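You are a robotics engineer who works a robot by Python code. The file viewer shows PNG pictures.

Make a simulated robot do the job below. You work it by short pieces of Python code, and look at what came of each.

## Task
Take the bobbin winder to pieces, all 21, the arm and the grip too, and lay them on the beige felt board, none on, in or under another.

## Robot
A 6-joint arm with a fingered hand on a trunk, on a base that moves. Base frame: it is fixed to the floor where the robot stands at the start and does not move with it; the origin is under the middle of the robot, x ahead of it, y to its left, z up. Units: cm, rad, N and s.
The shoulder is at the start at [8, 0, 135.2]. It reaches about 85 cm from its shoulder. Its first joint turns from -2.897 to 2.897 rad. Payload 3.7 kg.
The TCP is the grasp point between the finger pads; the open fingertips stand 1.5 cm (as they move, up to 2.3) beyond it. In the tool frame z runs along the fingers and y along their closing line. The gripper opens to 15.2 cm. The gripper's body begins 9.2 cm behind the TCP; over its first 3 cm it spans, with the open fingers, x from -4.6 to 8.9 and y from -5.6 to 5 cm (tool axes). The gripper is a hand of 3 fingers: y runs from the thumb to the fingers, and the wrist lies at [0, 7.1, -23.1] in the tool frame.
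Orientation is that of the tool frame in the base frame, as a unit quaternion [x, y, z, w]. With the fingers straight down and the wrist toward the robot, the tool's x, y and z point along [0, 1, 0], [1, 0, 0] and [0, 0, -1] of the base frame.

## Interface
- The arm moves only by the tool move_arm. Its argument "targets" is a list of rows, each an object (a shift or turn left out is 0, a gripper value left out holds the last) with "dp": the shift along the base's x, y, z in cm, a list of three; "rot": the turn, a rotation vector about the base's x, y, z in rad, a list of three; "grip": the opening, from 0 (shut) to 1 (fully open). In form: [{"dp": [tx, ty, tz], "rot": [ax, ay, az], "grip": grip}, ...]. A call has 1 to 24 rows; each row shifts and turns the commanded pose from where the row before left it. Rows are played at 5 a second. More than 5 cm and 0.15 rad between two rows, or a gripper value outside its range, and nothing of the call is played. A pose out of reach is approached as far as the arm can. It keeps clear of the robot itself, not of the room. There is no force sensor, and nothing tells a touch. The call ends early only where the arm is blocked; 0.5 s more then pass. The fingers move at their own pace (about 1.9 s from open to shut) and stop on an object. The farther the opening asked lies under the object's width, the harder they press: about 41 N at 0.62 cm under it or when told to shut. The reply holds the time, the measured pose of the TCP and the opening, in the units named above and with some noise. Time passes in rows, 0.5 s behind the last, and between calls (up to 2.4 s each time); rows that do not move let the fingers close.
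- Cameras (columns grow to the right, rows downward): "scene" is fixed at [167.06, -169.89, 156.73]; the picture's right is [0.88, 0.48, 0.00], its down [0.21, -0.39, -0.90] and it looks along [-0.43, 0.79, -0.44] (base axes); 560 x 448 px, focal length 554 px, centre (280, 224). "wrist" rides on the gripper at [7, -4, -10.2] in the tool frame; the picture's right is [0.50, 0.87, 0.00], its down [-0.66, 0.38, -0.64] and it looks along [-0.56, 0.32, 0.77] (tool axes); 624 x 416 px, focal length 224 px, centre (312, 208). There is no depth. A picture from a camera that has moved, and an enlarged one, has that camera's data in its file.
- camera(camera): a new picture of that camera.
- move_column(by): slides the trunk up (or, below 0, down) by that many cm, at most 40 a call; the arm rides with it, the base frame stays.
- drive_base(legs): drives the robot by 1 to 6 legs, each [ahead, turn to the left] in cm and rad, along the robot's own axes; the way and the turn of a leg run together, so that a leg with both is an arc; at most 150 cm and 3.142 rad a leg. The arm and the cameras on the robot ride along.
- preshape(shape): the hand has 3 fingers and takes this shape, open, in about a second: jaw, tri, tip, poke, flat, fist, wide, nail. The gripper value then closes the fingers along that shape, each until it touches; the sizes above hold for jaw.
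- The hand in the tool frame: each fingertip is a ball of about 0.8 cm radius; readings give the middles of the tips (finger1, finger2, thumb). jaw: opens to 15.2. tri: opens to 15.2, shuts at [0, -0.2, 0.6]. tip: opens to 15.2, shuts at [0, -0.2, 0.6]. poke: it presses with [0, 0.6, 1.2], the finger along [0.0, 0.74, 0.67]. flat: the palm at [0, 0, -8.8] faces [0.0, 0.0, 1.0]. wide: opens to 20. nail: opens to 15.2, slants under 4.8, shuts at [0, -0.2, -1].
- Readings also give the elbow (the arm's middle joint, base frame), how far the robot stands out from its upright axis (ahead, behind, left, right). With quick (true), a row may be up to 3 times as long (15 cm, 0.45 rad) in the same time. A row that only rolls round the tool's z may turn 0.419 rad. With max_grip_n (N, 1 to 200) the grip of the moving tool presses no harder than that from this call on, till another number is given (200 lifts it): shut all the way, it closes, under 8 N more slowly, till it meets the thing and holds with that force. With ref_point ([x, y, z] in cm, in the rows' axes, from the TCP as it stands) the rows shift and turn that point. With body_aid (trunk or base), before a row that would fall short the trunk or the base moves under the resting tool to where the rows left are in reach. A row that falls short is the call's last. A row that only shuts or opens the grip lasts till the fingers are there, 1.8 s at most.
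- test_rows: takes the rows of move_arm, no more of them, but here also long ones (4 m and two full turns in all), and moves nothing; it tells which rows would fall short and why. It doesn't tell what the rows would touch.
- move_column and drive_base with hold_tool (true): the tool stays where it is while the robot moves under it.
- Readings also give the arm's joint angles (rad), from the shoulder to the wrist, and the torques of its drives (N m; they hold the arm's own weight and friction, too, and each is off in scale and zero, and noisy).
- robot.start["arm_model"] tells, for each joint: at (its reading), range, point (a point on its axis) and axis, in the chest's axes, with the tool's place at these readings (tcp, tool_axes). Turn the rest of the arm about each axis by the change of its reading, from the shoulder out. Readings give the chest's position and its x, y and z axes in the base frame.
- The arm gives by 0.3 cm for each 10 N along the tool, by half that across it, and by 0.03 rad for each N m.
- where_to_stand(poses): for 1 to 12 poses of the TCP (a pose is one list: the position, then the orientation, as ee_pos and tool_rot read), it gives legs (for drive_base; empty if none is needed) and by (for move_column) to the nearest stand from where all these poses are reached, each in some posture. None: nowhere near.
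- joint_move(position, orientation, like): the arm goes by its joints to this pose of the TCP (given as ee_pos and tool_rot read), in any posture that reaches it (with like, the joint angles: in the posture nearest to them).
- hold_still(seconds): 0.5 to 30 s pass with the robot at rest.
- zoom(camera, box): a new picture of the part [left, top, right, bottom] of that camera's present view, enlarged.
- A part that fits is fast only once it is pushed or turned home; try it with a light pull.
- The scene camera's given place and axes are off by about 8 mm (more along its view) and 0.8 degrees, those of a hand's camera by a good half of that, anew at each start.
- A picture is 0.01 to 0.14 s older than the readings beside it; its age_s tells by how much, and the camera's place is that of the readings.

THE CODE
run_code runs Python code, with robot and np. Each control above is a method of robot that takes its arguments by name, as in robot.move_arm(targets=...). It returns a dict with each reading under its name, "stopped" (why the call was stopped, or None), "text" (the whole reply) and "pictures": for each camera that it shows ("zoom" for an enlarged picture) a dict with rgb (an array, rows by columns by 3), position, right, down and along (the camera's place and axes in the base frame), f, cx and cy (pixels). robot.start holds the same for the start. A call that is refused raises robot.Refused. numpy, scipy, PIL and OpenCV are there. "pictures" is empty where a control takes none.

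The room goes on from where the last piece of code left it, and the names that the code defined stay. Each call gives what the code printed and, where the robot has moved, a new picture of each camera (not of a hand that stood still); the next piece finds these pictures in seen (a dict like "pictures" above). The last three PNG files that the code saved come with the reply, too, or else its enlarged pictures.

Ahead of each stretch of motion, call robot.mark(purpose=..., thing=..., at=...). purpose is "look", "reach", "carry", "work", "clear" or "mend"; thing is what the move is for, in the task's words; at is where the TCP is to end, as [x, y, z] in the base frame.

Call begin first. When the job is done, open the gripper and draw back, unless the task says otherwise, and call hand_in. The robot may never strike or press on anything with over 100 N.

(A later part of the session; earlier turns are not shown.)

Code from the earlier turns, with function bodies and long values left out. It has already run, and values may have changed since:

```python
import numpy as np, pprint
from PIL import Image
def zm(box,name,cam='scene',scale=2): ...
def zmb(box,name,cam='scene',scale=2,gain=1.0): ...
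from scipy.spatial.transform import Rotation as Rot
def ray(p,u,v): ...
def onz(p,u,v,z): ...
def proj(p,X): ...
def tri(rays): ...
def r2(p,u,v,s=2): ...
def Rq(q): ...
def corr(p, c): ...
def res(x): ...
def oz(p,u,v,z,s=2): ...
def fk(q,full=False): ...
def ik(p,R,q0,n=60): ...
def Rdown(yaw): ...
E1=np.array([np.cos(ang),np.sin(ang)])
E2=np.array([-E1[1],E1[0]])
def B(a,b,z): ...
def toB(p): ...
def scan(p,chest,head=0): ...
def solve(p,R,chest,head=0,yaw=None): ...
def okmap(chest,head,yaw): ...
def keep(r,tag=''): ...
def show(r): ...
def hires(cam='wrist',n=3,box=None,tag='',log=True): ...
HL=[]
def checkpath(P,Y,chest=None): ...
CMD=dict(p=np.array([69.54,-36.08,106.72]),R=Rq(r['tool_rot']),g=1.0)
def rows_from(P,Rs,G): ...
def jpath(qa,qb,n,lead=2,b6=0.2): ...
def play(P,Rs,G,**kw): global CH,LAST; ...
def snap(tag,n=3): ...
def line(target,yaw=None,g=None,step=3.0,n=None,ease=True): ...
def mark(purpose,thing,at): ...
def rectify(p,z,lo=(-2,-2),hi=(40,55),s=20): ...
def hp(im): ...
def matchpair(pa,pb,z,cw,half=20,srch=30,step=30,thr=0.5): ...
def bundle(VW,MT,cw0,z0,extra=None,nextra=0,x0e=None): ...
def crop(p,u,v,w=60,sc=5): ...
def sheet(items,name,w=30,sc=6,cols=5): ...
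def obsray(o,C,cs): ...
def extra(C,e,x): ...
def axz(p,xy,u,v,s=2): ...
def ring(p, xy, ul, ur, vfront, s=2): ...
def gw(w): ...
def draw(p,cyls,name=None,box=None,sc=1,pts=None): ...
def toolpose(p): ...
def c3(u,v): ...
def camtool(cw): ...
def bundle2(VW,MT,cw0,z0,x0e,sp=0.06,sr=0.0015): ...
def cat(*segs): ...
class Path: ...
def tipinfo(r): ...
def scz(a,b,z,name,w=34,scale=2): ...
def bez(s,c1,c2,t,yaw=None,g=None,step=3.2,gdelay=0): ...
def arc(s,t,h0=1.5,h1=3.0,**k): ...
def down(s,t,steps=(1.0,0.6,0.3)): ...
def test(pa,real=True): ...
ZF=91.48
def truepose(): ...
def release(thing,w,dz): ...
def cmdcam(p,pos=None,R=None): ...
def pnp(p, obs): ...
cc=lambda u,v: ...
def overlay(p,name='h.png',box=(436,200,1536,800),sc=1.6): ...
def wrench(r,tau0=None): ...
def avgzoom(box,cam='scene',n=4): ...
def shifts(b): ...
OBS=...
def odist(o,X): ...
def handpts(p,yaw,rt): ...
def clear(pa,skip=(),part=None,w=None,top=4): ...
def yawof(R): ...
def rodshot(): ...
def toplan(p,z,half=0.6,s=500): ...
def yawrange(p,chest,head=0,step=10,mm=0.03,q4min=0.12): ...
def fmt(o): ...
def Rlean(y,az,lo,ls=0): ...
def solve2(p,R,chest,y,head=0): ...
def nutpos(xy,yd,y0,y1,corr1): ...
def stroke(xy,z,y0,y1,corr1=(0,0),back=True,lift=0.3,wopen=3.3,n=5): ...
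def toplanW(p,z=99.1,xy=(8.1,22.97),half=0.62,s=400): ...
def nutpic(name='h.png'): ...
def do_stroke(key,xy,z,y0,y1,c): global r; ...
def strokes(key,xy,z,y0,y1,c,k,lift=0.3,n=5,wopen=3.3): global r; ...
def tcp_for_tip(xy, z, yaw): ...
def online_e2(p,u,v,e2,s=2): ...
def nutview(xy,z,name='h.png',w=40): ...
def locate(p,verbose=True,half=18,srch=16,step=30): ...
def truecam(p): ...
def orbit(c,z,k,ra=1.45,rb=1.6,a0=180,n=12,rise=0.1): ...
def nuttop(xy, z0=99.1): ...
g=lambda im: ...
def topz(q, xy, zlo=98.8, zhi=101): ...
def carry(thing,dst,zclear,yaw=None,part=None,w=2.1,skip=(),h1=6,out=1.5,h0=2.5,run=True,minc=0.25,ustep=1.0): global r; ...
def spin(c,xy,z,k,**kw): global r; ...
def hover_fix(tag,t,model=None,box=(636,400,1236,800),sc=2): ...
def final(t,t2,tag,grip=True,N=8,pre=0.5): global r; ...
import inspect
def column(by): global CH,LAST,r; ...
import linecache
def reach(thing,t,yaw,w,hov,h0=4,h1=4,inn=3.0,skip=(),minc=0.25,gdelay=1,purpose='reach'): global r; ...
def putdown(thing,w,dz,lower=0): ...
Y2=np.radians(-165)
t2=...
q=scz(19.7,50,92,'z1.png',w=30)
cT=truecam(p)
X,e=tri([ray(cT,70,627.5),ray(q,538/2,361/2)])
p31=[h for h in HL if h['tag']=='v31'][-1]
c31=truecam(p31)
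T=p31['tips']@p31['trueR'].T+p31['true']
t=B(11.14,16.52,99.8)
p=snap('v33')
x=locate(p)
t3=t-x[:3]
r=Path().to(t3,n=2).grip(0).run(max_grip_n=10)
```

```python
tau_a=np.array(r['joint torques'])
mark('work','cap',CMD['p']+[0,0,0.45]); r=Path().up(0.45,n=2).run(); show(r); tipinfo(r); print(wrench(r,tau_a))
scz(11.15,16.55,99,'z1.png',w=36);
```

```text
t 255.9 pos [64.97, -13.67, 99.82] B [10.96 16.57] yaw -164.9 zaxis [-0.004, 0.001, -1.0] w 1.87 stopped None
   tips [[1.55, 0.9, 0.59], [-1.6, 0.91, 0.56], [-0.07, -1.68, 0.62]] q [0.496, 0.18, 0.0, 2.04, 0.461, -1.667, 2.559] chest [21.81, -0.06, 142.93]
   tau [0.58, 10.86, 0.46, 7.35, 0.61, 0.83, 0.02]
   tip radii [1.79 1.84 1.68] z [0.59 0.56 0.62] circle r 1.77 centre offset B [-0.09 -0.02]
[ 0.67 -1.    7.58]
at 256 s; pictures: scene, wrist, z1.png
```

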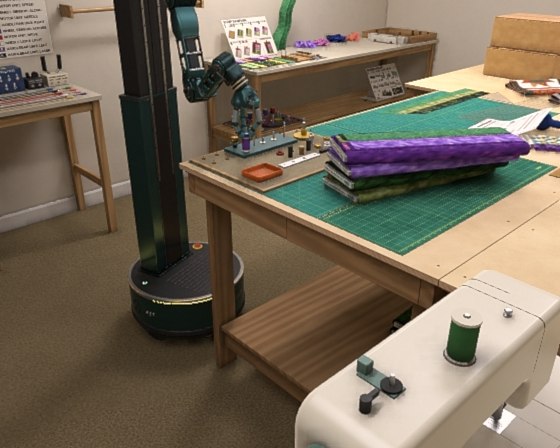

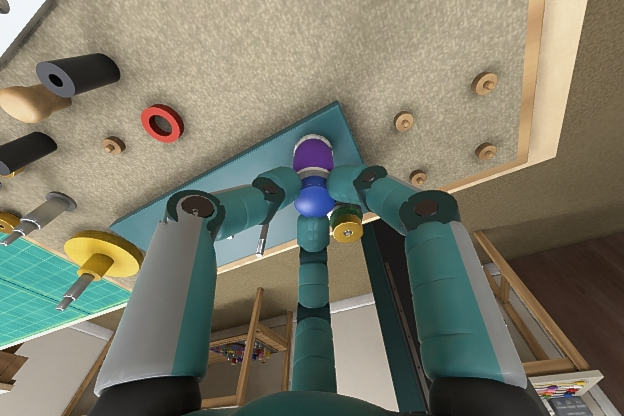

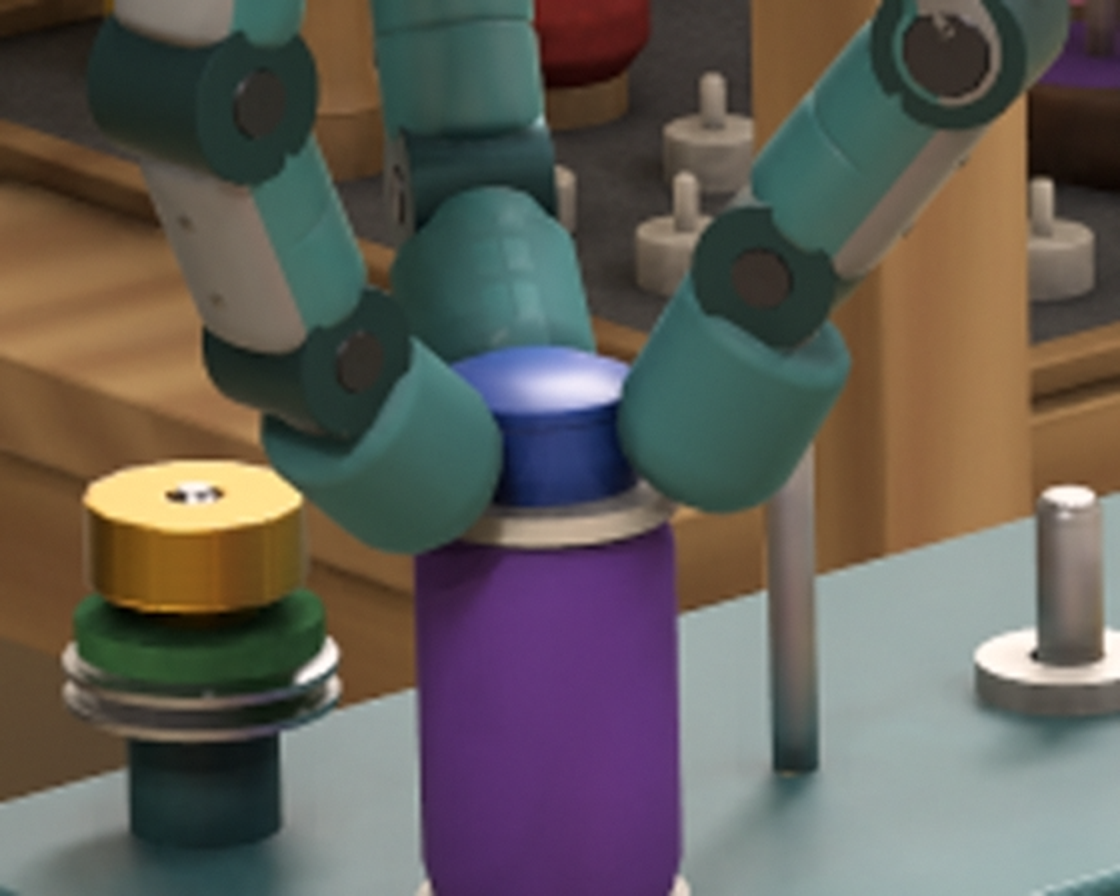

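```python
z=avgzoom([216,10,282,63],n=6); Image.fromarray(z['rgb']).resize((1400,1120),Image.LANCZOS).save('z1.png')
z=avgzoom([360,60,410,100],n=6); Image.fromarray(z['rgb']).resize((1120,896),Image.LANCZOS).save('z2.png')
```

```text
at 256 s; pictures: z1.png, z2.png
```

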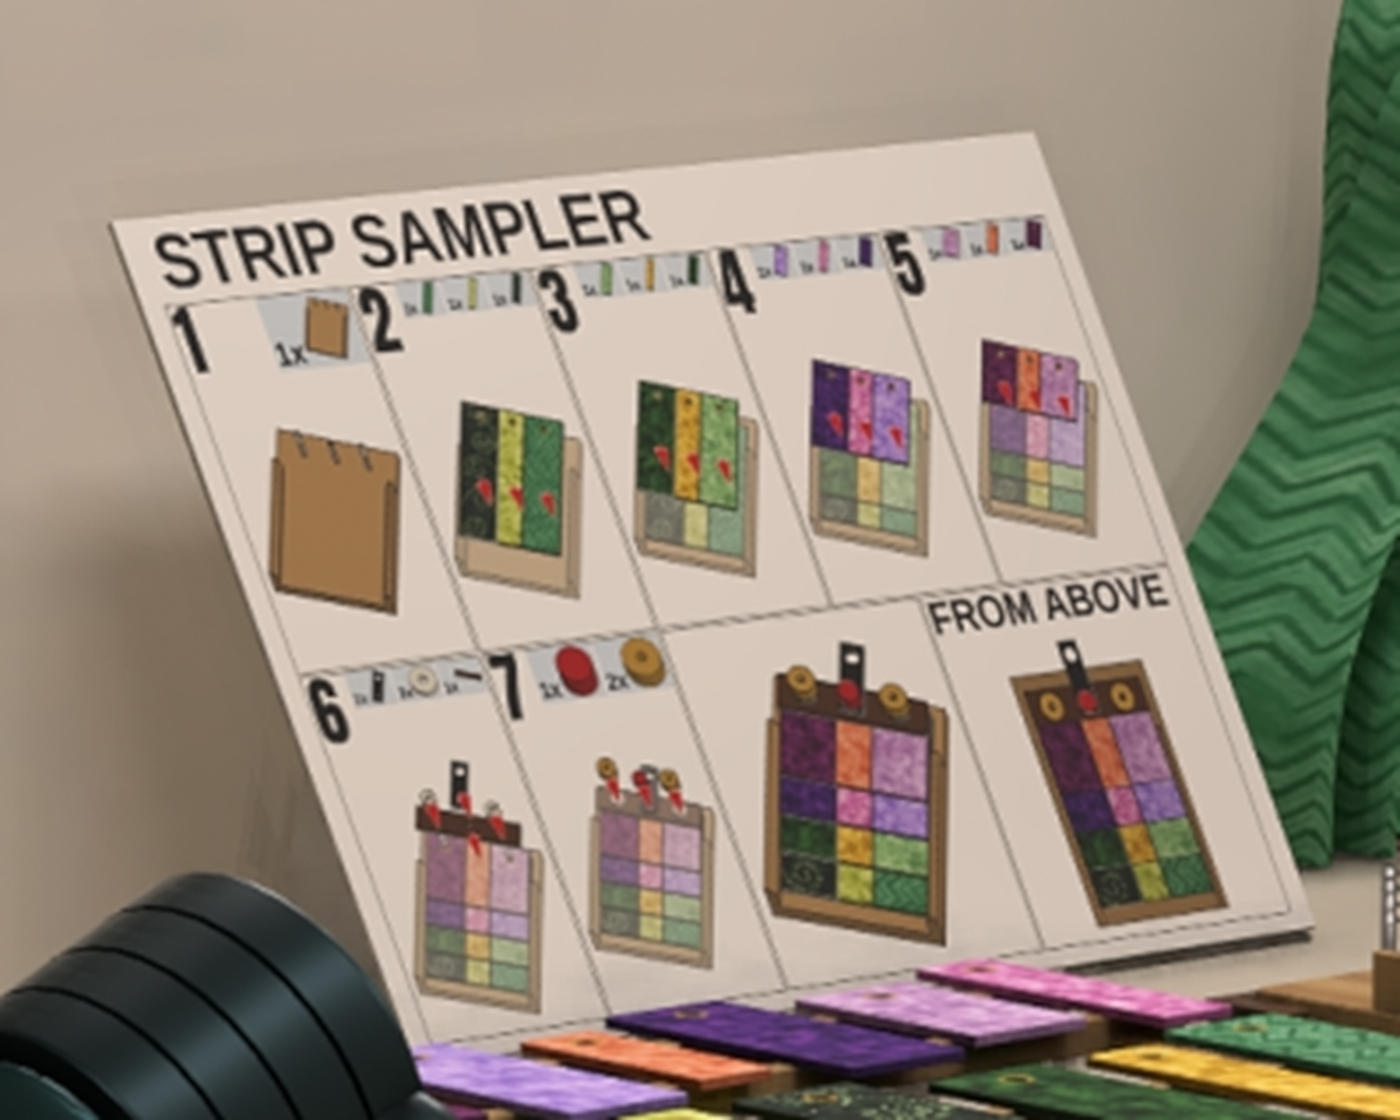

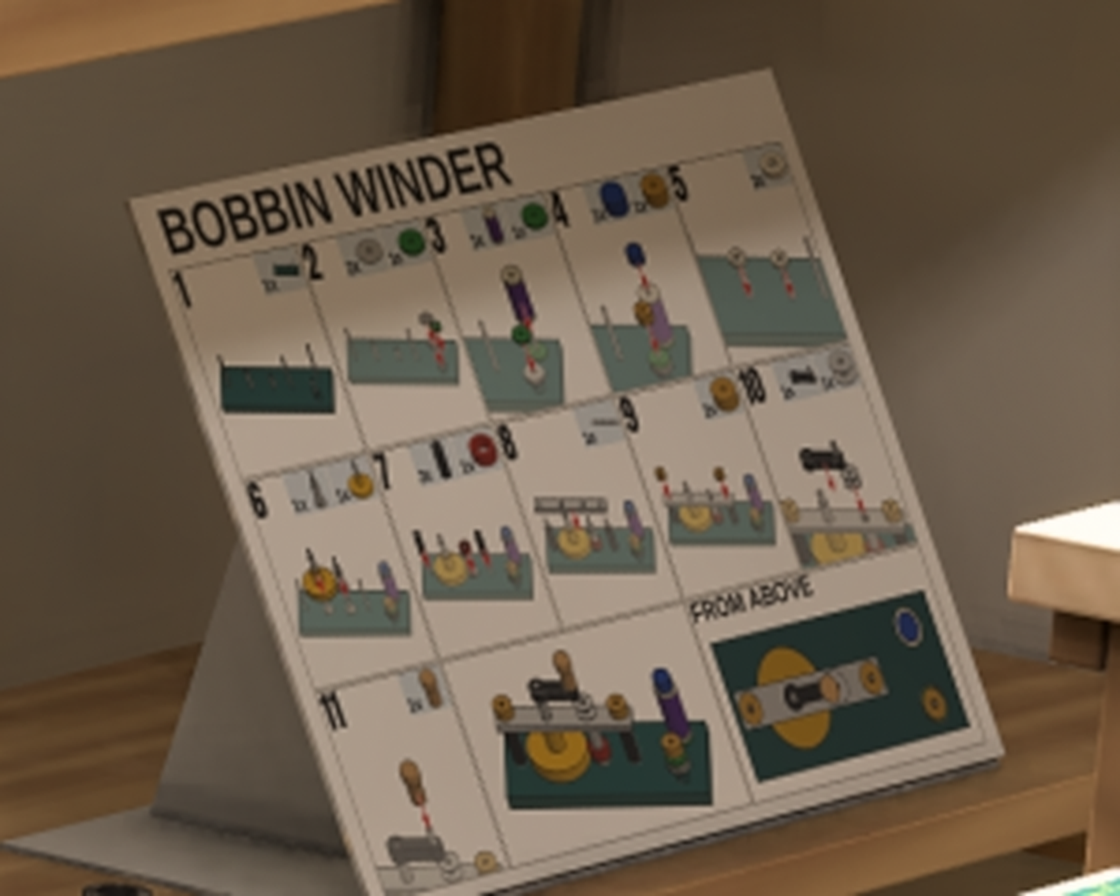

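```python
r=Path().grip(0).run(max_grip_n=25); tipinfo(r); print(wrench(r,tau_a))
mark('work','cap',CMD['p']+[0,0,0.35]); r=Path().up(0.35,n=2).run(); show(r); tipinfo(r); print(wrench(r,tau_a))
scz(11.15,16.55,97,'z1.png',w=40);
```

```text
tip radii [1.62 1.76 1.52] z [0.6  0.53 0.45] circle r 1.64 centre offset B [-0.14  0.01]
[ 0.04 -0.92 -0.53]
t 257.5 pos [65.01, -13.68, 100.6] B [11.   16.57] yaw -164.9 zaxis [-0.003, 0.002, -1.0] w 1.9 stopped None
   tips [[1.42, 0.77, 0.6], [-1.5, 0.92, 0.53], [0.05, -1.52, 0.45]] q [0.496, 0.188, 0.0, 2.053, 0.463, -1.682, 2.567] chest [21.6, -0.03, 142.89]
   tau [0.81, 8.31, 0.59, 5.17, 0.37, 0.38, 0.06]
   tip radii [1.62 1.76 1.52] z [0.6  0.53 0.45] circle r 1.64 centre offset B [-0.14  0.01]
[ 0.87 -1.5   0.1 ]
at 257 s; pictures: scene, wrist, z1.png
```

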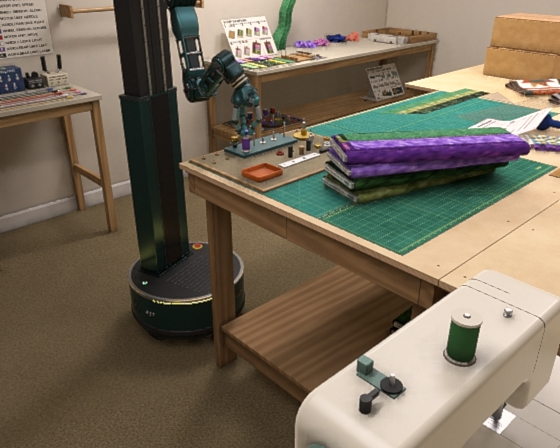

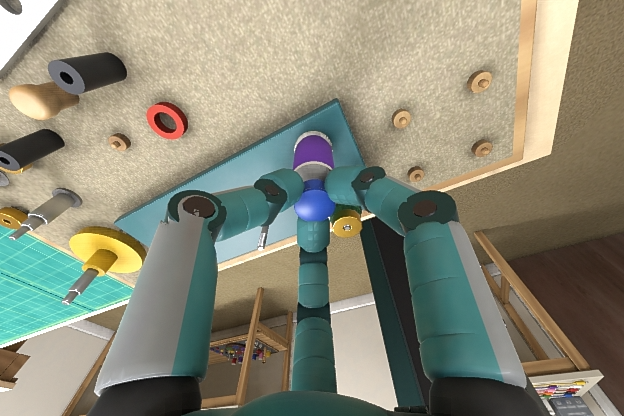

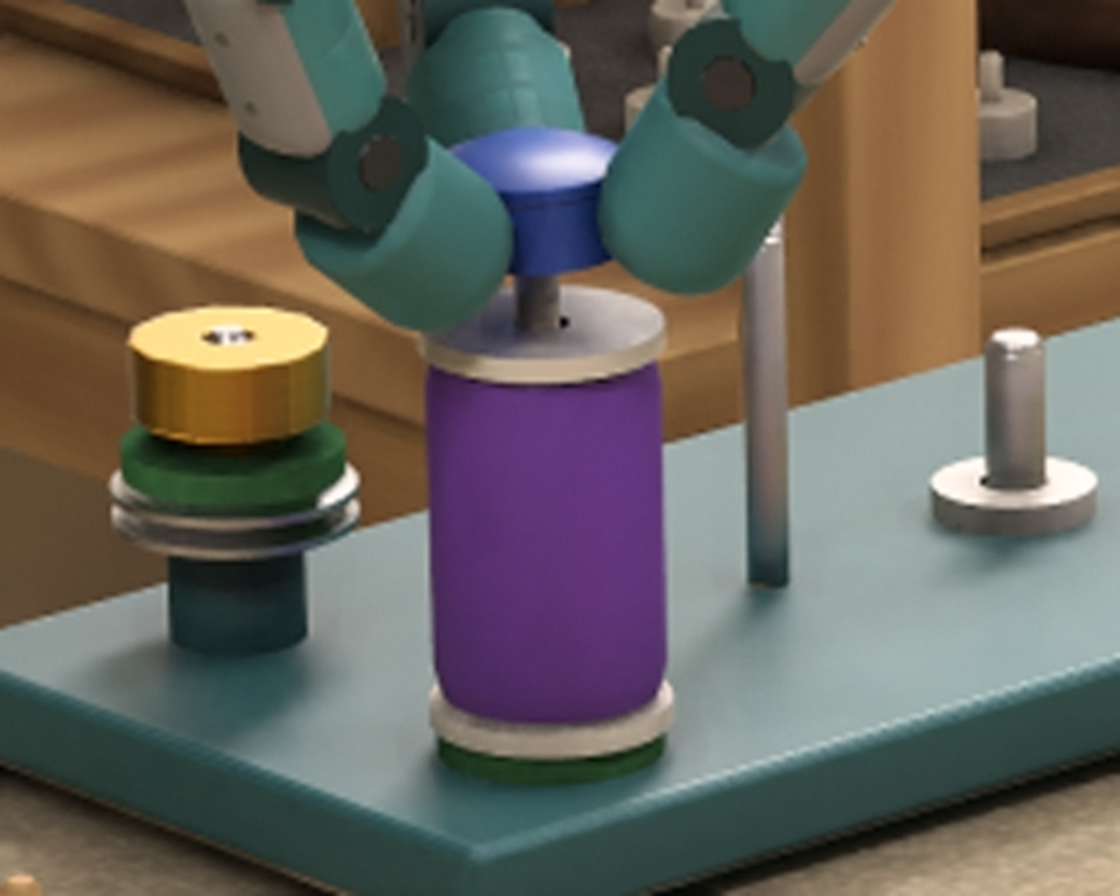

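```python
del OBS['cap']
pc=[h for h in HL if h['tag']=='v29'][-1]
for a,b in [(31,18),(32,18),(33,18),(32,23),(33,23),(32,28),(33,28),(32,33),(33,33),(28.5,48),(27,49)]:
    out=[]
    for y in (-160,-145,-130):
        tg=B(a,b,ZF+1.4); R=Rdown(np.radians(y))
        rows=[dict(dp=[float(v) for v in tg-CMD['p']],rot=[float(v) for v in Rot.from_matrix(R@CMD['R'].T).as_rotvec()],grip=0)]
        tt=robot.test_rows(targets=rows)['text'].split('\n')[0]
        out.append((y,checkpath([tg],[np.radians(y)])[0],tt[:22]))
    print(a,b,out)
```

```text
31 18 [(-160, np.float64(0.68), 'every row is in reach'), (-145, np.float64(0.44), 'every row is in reach'), (-130, None, 'would fall short: row ')]
32 18 [(-160, np.float64(0.53), 'every row is in reach'), (-145, None, 'would fall short: row '), (-130, None, 'would fall short: row ')]
33 18 [(-160, None, 'every row is in reach'), (-145, None, 'would fall short: row '), (-130, None, 'would fall short: row ')]
32 23 [(-160, np.float64(0.58), 'every row is in reach'), (-145, None, 'every row is in reach'), (-130, None, 'would fall short: row ')]
33 23 [(-160, np.float64(0.37), 'every row is in reach'), (-145, None, 'would fall short: row '), (-130, None, 'would fall short: row ')]
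32 28 [(-160, np.float64(0.56), 'every row is in reach'), (-145, None, 'every row is in reach'), (-130, None, 'would fall short: row ')]
33 28 [(-160, np.float64(0.29), 'every row is in reach'), (-145, None, 'would fall short: row '), (-130, None, 'would fall short: row ')]
32 33 [(-160, np.float64(0.43), 'every row is in reach'), (-145, None, 'would fall short: row '), (-130, None, 'would fall short: row ')]
33 33 [(-160, None, 'would fall short: row '), (-145, None, 'would fall short: row '), (-130, None, 'would fall short: row ')]
28.5 48 [(-160, None, 'would fall short: row '), (-145, None, 'would fall short: row '), (-130, None, 'would fall short: row ')]
27 49 [(-160, np.float64(0.13), 'every row is in reach'), (-145, None, 'would fall short: row '), (-130, None, 'would fall short: row ')]
at 257 s; pictures: scene, wrist
```

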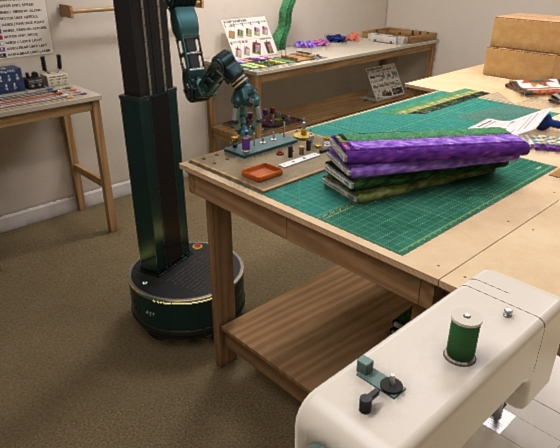

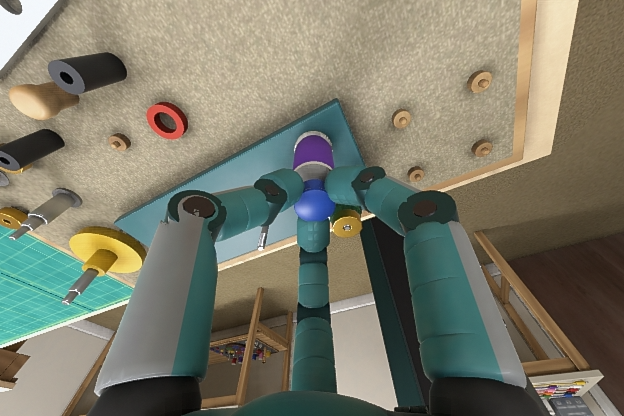

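```python
c19=truecam([h for h in HL if h['tag']=='v19'][-1])
cs=[toB(onz(c19,u*3,v*3,ZF+0.6)) for u,v in [(141,134),(177,176),(464,63)]]; print(cs)
amin=min(cs[1][0],cs[2][0]); OBS['bridgep']=[('b',amin,amin+2.9,cs[2][1],cs[1][1],92.1)]
dst=B(22.9,22.2,ZF+1.35)-np.r_[0.3*E1+0.05*E2,-0.17]
pa=Path().up(1.2,n=1); pa.bez(pa.p+np.r_[2*E1,1.5],dst+[0,0,8],dst+[0,0,1.9],yaw=np.radians(-166)).down(dst)
test(pa); c=clear(pa,part=[(0,0,1.2,1.15)],w=3.3,skip=('pin','spool'),top=5)
if c>0.3:
    mark('carry','cap',dst); r=pa.run(); show(r); tipinfo(r)
    p=snap('v34'); x=locate(p); print(p['true'][2]-ZF if x is not None else None)
    scz(22.9,22.2,93.5,'z1.png',w=50);
```

```text
[array([29.67, 35.2 ]), array([26.58, 35.33]), array([26.55, 17.43])]
margins [0.28, 0.29, 0.35, 0.37, 0.38, 0.39, 0.41, 0.43, 0.44, 0.44]
every row is in reach
   clearance [('bridgep', (0.82, 9)), ('tyrep', (0.82, 9)), ('p1p', (1.73, 9)), ('tn', (3.2, 0)), ('tray', (3.5, 9))]
t 259.8 pos [77.74, -11.44, 92.83] B [22.56 22.36] yaw -165.8 zaxis [0.0, -0.0, -1.0] w 1.9 stopped None
   tips [[1.42, 0.77, 0.6], [-1.5, 0.92, 0.53], [0.05, -1.52, 0.45]] q [0.307, 0.424, 0.0, 1.382, 0.372, -1.211, 2.559] chest [21.64, -0.06, 142.89]
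   tau [0.36, 11.93, 0.51, 6.06, 0.35, 0.45, 0.03]
   tip radii [1.62 1.76 1.52] z [0.6  0.53 0.45] circle r 1.64 centre offset B [-0.14  0.01]
   locate v34 n 130 shift B [ 0.37  0.1  -0.08] rot [-0.02  0.1   0.08] rms 0.11
1.4352939531163003
at 260 s; pictures: scene, wrist, z1.png
```

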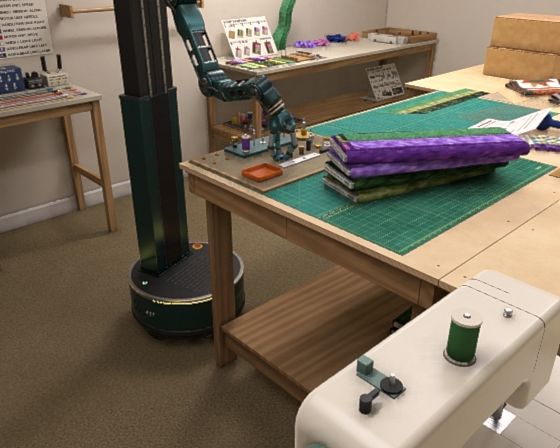

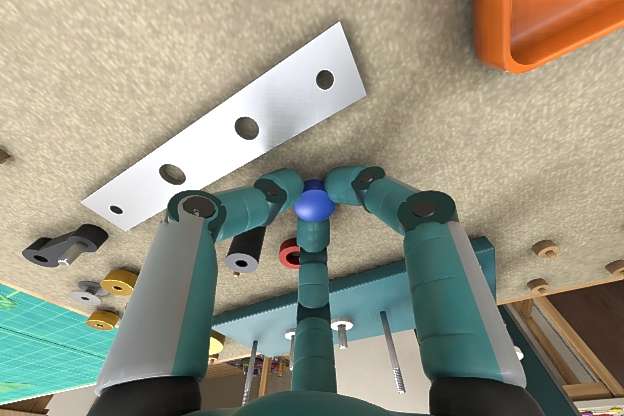

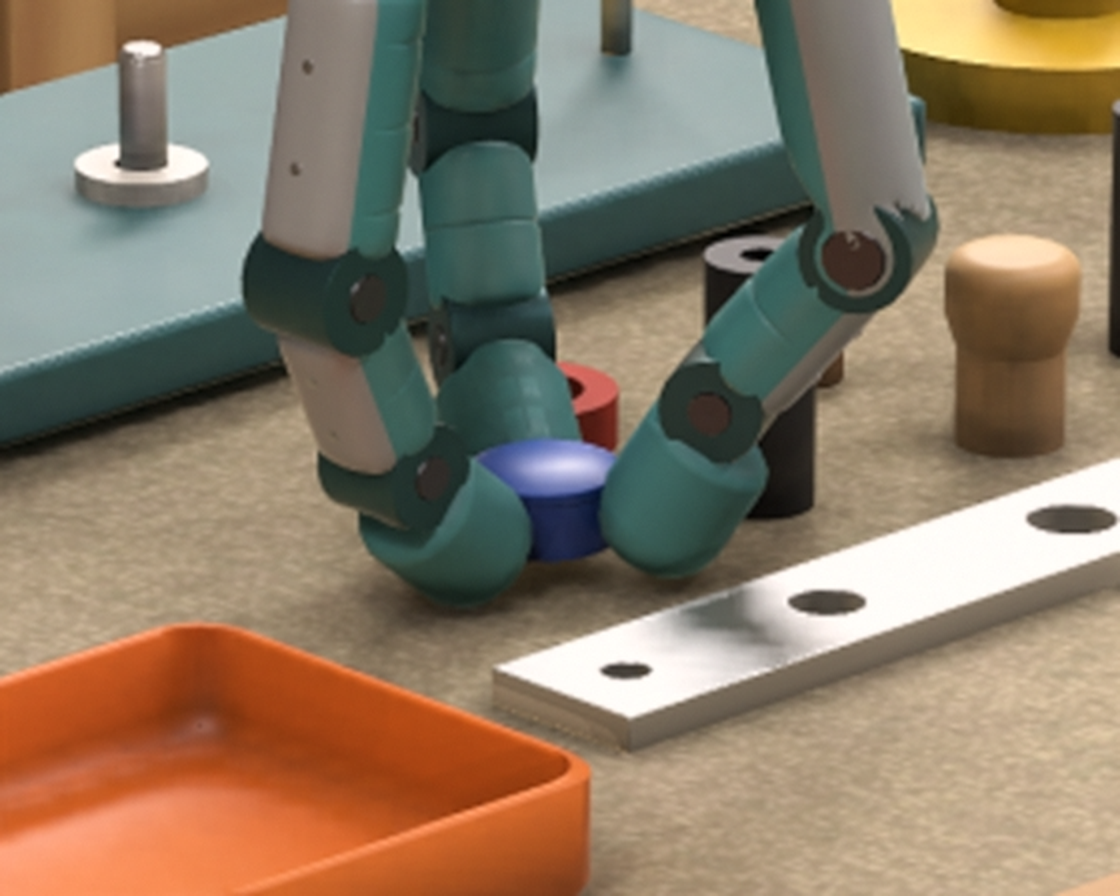

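```python
def putdown(thing,w,dz,lower=0,**kw):
    t=CMD['p']+[0,0,dz-lower]; pa=Path()
    if lower: pa.up(-lower,n=1)
    mark('clear',thing,t)
    return pa.grip(gw(w)).to(t,n=max(1,int(np.ceil(dz/2.2)))).run(**kw)
r=putdown('cap',3.0,2.6,lower=0.12,max_grip_n=8); OBS['capp']=[('c',22.85,22.25,1.2,92.8)]
t=B(11.15,16.53,97.3)
if reach('spool',t,Y2,4.2,4.2,h0=6,h1=3,inn=2.5):
    t2,p=hover_fix('v35',t,[(11.15,16.53,99.6,0.3),(11.15,16.53,98.65,1.55)],box=(536,300,1336,800),sc=1.6)
scz(22.9,24,93.5,'z1.png',w=50);
```

```text
min margin 0.28 rows 6
   clearance [('capp', (1.47, 0)), ('p1p', (1.74, 0)), ('spool', (1.99, 5)), ('pin', (2.17, 5))]
    every row is in reach
t 263.4 pos [65.11, -13.34, 101.7] B [11.   16.92] yaw -164.7 zaxis [0.006, 0.001, -1.0] w 4.25 stopped None
   tips [[2.47, 1.4, 0.67], [-2.51, 1.51, 0.66], [0.1, -2.78, 0.58]] q [0.489, 0.202, 0.0, 2.084, 0.464, -1.716, 2.59] chest [21.6, -0.04, 142.89]
   tau [0.07, 8.45, 0.5, 5.37, 0.25, 0.36, 0.07]
   locate v35 n 207 shift B [ 0.26  0.23 -0.01] rot [-0.02 -0.34  0.01] rms 0.10
at 263 s; pictures: scene, wrist, h.png, z1.png
```

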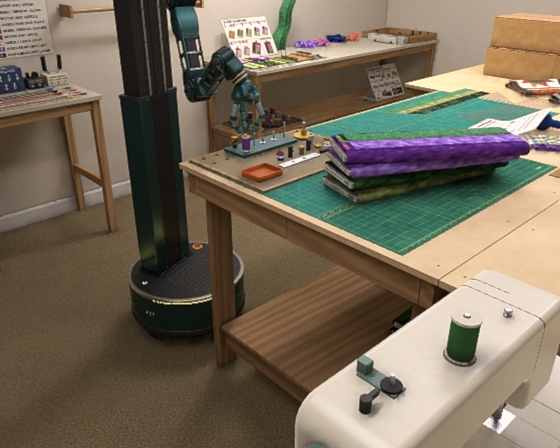

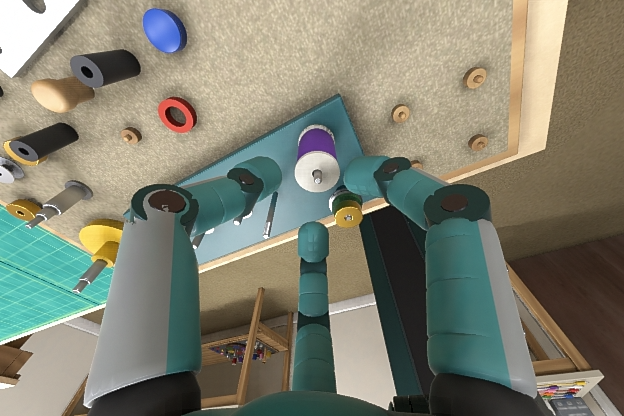

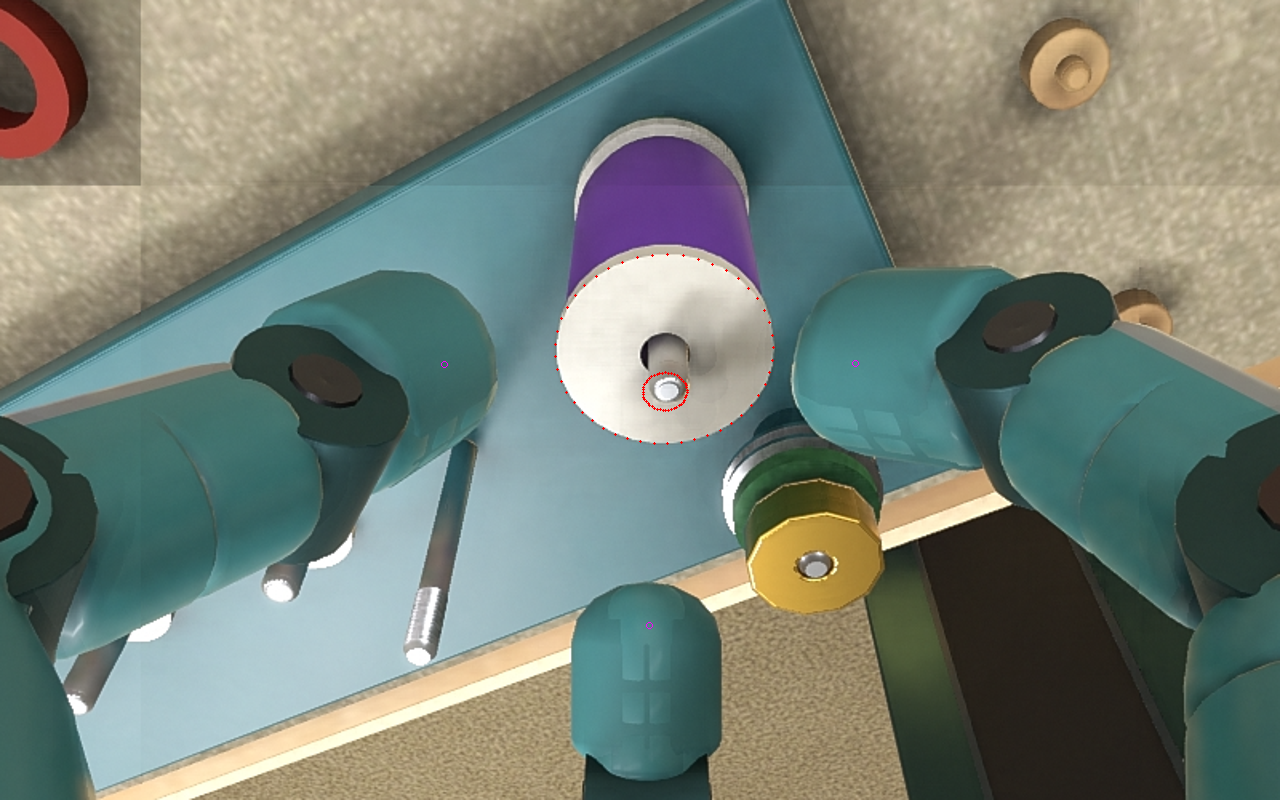

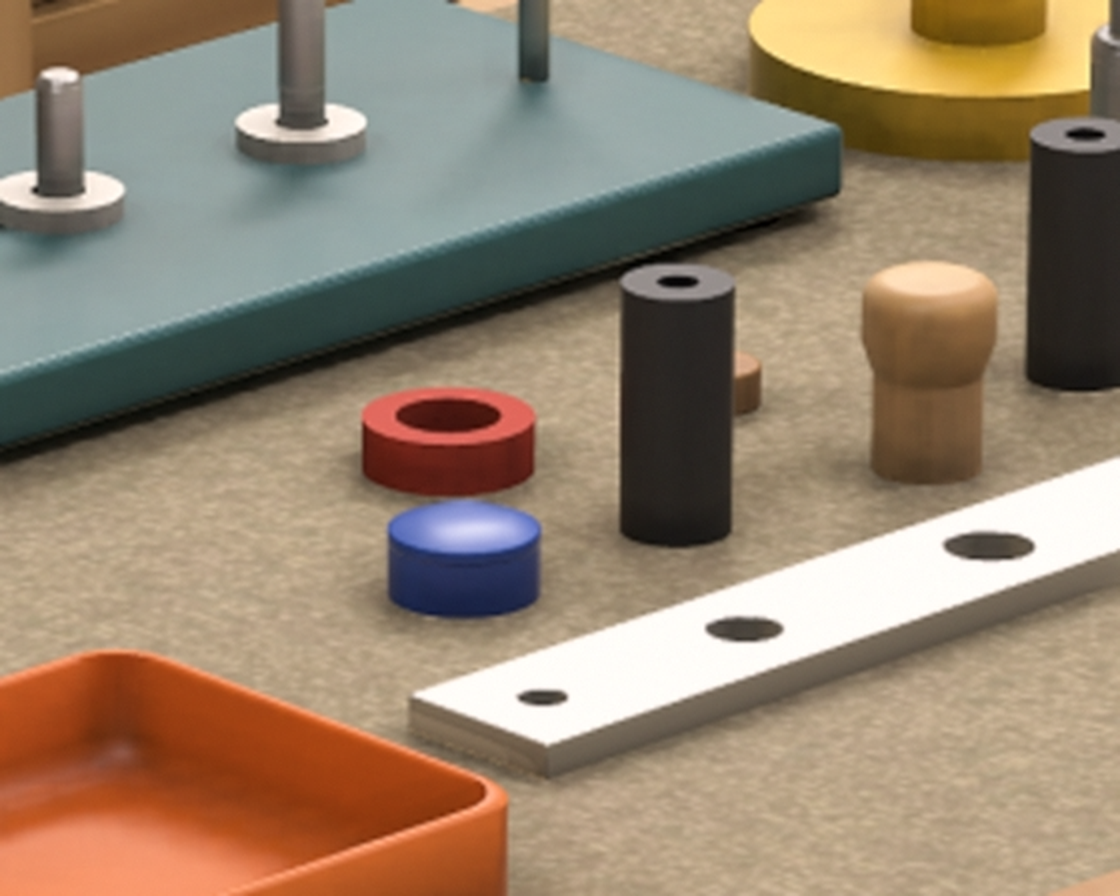

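```python
t2=t-np.r_[0.2*E1+0.17*E2,-0.12]
pa=Path().to(t2+[0,0,3.0],n=1).to(t2+[0,0,1.6],n=1).down(t2,steps=(1.0,0.6)); clear(pa,skip=('spool',))
r=pa.grip(0).run(max_grip_n=10); show(r); tipinfo(r)
p=snap('v36'); x=locate(p); zg=p['true'][2]; print(zg)
mark('work','spool',CMD['p']+[0,0,6.8]); r=Path().up(0.6,n=1).up(6.2,n=5).run(); show(r); tipinfo(r)
scz(11.15,16.55,98.5,'z1.png',w=48);
```

```text
clearance [('tn', (1.11, 3)), ('pin', (1.53, 1)), ('felt2', (1.57, 3)), ('discs', (1.72, 3))]
t 265.9 pos [65.02, -13.59, 97.3] B [10.98 16.66] yaw -164.7 zaxis [0.003, 0.0, -1.0] w 2.72 stopped None
   tips [[1.84, 1.12, 0.59], [-1.87, 1.13, 0.53], [0.0, -2.03, 0.65]] q [0.496, 0.143, 0.0, 1.979, 0.461, -1.574, 2.513] chest [21.63, -0.06, 142.89]
   tau [0.56, 7.43, 0.48, 5.34, 0.39, 0.39, 0.06]
   tip radii [2.15 2.18 2.03] z [0.59 0.53 0.65] circle r 2.12 centre offset B [-0.09 -0.03]
   locate v36 n 207 shift B [ 0.26  0.22 -0.11] rot [ 0.08 -0.02 -0.  ] rms 0.13
97.31379178409033
t 267.6 pos [64.94, -13.66, 104.05] B [10.93 16.57] yaw -164.7 zaxis [0.003, 0.0, -1.0] w 2.67 stopped None
   tips [[1.84, 1.12, 0.59], [-1.84, 1.11, 0.46], [0.0, -2.03, 0.65]] q [0.501, 0.248, 0.0, 2.126, 0.478, -1.801, 2.625] chest [21.63, -0.07, 142.89]
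   tau [0.63, 9.21, 0.47, 4.64, 0.33, 0.42, 0.07]
   tip radii [2.15 2.15 2.03] z [0.59 0.46 0.65] circle r 2.11 centre offset B [-0.07 -0.05]
at 268 s; pictures: scene, wrist, z1.png
```

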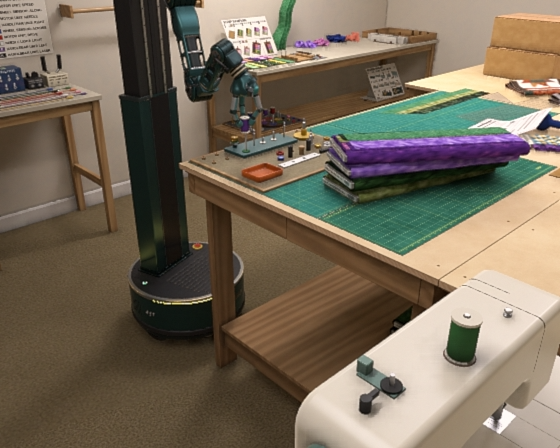

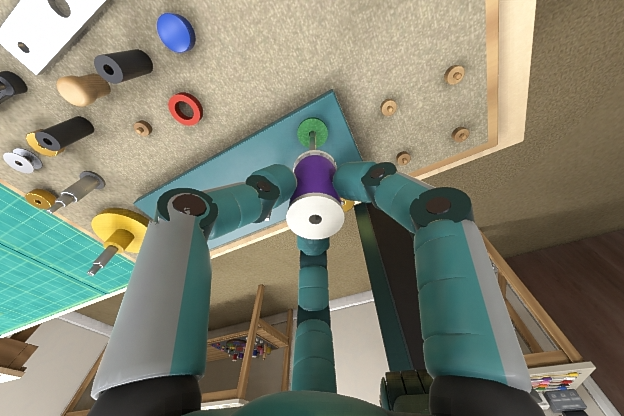

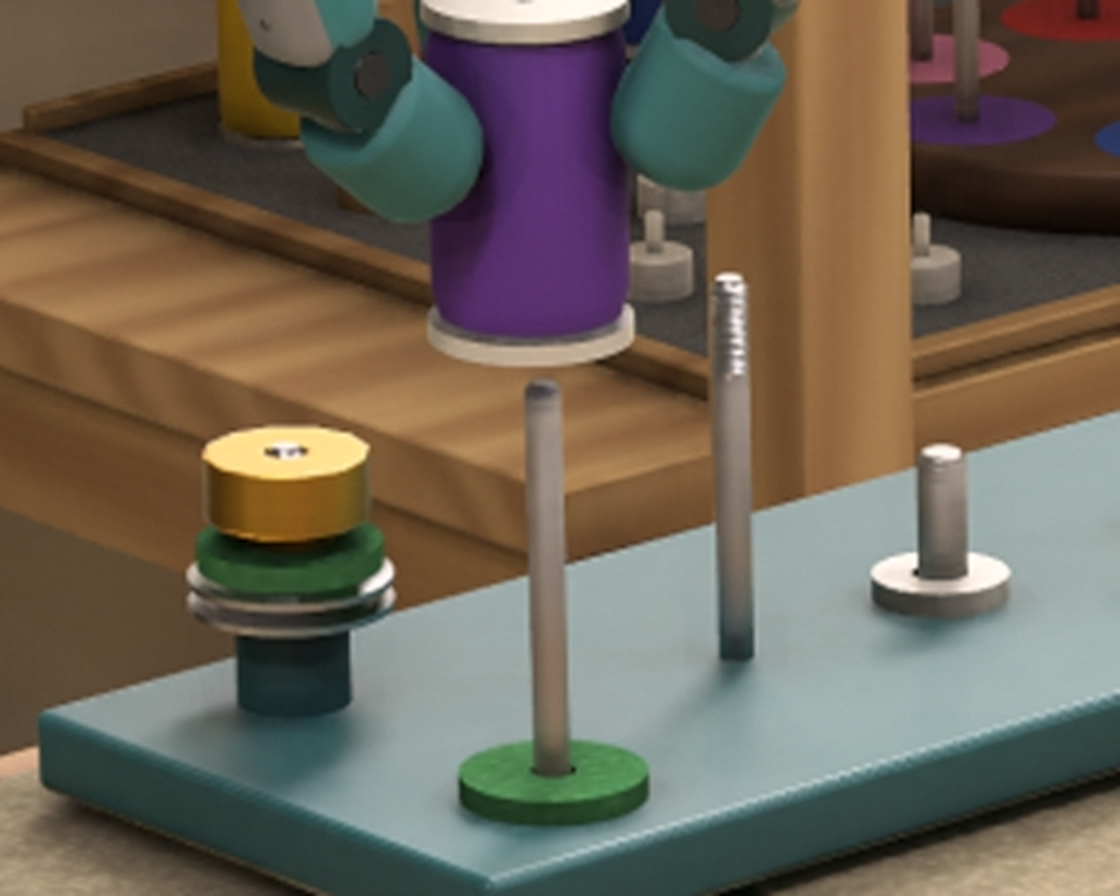

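```python
del OBS['spool']
dst=B(17.3,36.5,ZF+3.86+0.0)-np.r_[0.33*E1+0.12*E2,-0.1]
pa=Path(); pa.bez(pa.p+np.r_[5*E1+3*E2,0.5],dst+np.r_[-2*E2,8.5],dst+[0,0,1.9],yaw=np.radians(-140),step=3.0).down(dst)
test(pa); c=clear(pa,part=[(0,0,1.55,3.9),(0,0,1.55,2),(0,0,1.55,0)],w=4.0,top=6)
if c>0.5:
    mark('carry','spool',dst); r=pa.run(); show(r); tipinfo(r)
    p=snap('v37'); x=locate(p); print(p['true'][2]-ZF if x is not None else None)
    scz(17.3,36.5,94,'z1.png',w=50);
```

```text
margins [0.22, 0.24, 0.27, 0.31, 0.37, 0.42, 0.46, 0.51, 0.52, 0.53, 0.54]
every row is in reach
   clearance [('pin', (0.91, 0)), ('base', (1.03, 10)), ('spindlep', (1.57, 10)), ('rod2', (1.63, 10)), ('p2p', (2.21, 10)), ('pegs', (2.24, 10))]
t 270.3 pos [76.39, 3.8, 95.48] B [16.9  36.57] yaw -140.2 zaxis [-0.003, -0.001, -1.0] w 2.67 stopped None
   tips [[1.84, 1.12, 0.59], [-1.84, 1.11, 0.46], [0.0, -2.03, 0.65]] q [0.017, 0.377, 0.0, 1.555, 0.442, -1.388, 2.468] chest [21.62, -0.05, 142.89]
   tau [0.63, 10.86, 0.49, 5.76, 0.39, 0.48, 0.06]
   tip radii [2.15 2.15 2.03] z [0.59 0.46 0.65] circle r 2.11 centre offset B [-0.04 -0.07]
   locate v37 n 76 shift B [ 0.34  0.08 -0.01] rot [-0.05  0.12 -0.33] rms 0.14
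3.9501481196764416
at 270 s; pictures: scene, wrist, z1.png
```

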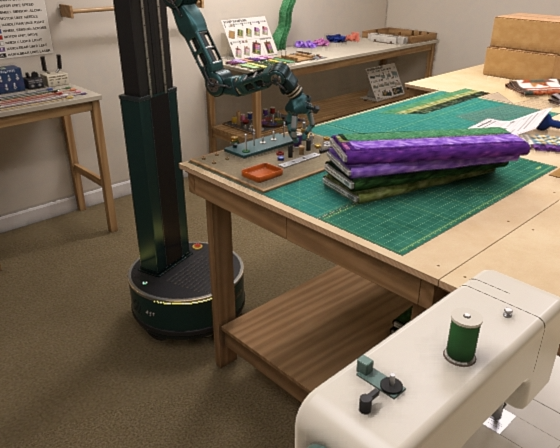

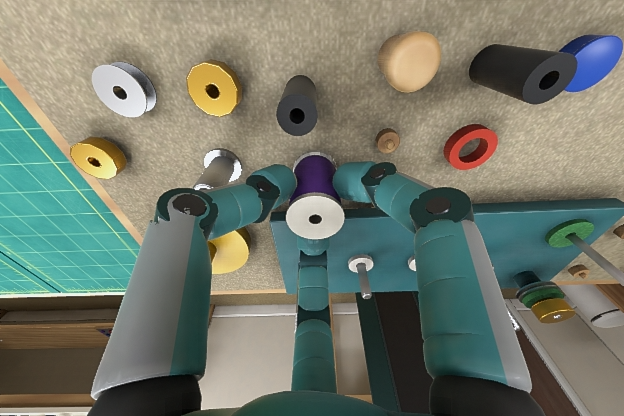

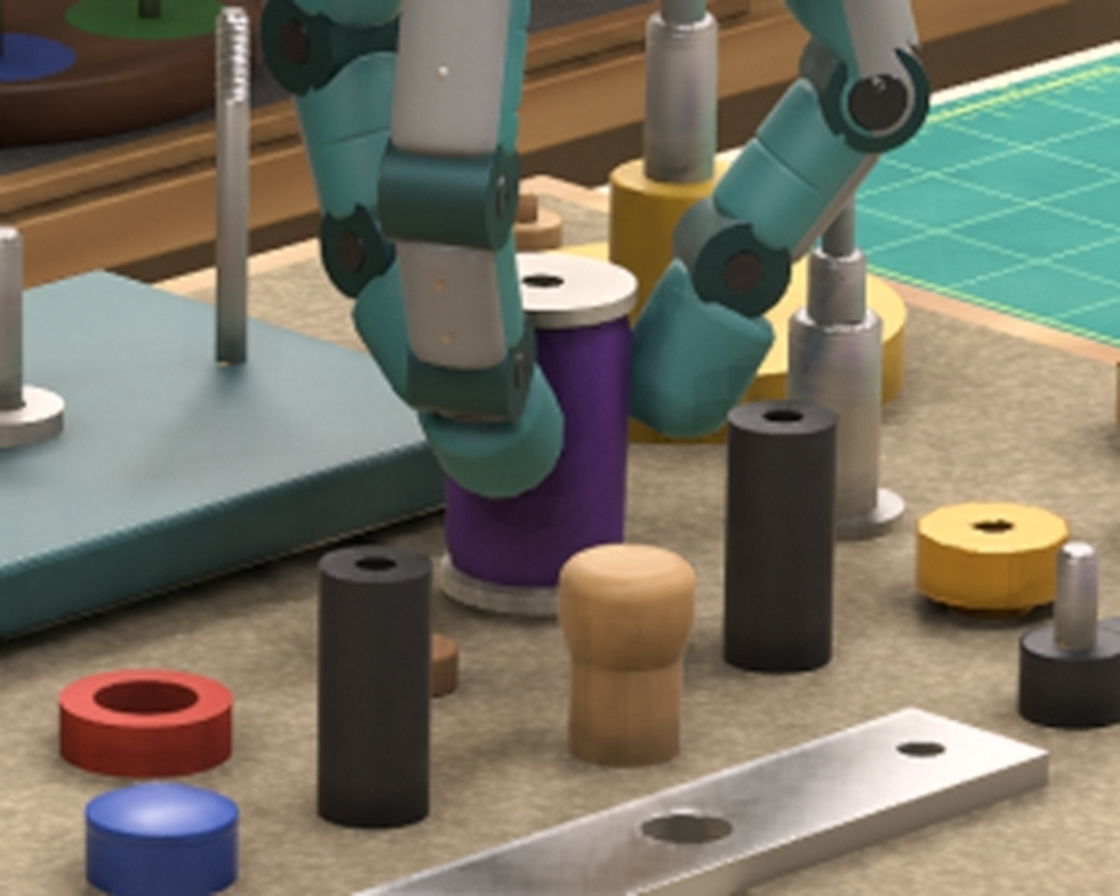

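```python
r=putdown('spool',4.0,3.8,lower=0.1,max_grip_n=8); show(r); OBS['spoolp']=[('c',17.25,36.4,1.55,96.7)]
scz(19,38,94,'z1.png',w=60)
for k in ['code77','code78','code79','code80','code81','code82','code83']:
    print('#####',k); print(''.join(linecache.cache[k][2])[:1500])
```

```text
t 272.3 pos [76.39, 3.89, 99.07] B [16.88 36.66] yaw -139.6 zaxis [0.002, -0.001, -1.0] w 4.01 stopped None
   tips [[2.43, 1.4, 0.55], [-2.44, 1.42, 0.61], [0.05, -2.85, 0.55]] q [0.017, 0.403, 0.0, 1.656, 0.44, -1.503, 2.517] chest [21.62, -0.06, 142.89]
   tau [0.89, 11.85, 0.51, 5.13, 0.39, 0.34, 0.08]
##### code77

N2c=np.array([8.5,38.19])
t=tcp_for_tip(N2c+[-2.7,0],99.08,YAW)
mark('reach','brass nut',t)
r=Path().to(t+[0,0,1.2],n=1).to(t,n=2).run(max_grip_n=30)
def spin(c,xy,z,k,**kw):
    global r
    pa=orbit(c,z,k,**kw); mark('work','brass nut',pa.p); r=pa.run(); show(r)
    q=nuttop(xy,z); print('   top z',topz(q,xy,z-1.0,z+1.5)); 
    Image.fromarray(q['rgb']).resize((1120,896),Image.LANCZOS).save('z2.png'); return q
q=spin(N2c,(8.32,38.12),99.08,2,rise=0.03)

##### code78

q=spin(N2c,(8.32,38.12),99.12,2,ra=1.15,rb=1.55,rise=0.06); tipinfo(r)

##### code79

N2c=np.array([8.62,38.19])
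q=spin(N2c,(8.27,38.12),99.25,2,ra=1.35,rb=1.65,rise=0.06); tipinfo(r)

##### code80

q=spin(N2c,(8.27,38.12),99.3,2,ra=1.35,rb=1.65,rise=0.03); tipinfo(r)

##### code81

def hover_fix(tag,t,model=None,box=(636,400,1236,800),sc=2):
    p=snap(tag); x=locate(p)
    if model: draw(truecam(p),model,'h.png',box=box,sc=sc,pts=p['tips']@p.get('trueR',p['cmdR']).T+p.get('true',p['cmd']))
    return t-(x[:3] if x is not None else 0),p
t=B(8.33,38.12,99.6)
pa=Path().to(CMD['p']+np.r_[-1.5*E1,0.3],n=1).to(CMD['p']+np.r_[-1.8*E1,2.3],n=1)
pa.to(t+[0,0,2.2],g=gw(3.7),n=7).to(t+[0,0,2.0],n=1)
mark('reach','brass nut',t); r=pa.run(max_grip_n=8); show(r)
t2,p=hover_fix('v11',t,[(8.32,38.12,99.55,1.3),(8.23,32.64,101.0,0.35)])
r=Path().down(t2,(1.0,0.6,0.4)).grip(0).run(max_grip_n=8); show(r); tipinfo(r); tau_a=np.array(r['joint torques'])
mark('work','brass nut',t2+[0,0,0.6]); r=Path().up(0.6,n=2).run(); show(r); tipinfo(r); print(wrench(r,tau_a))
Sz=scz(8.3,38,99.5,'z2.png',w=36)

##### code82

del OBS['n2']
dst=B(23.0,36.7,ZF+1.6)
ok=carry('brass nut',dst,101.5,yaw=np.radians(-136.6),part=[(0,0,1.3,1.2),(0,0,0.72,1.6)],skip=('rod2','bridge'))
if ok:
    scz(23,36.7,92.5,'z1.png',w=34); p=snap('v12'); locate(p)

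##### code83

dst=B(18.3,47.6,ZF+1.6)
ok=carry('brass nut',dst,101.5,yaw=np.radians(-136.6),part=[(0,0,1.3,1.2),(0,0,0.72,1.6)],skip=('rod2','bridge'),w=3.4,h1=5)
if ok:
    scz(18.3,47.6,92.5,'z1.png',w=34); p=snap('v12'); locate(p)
at 272 s; pictures: scene, wrist, z1.png
```

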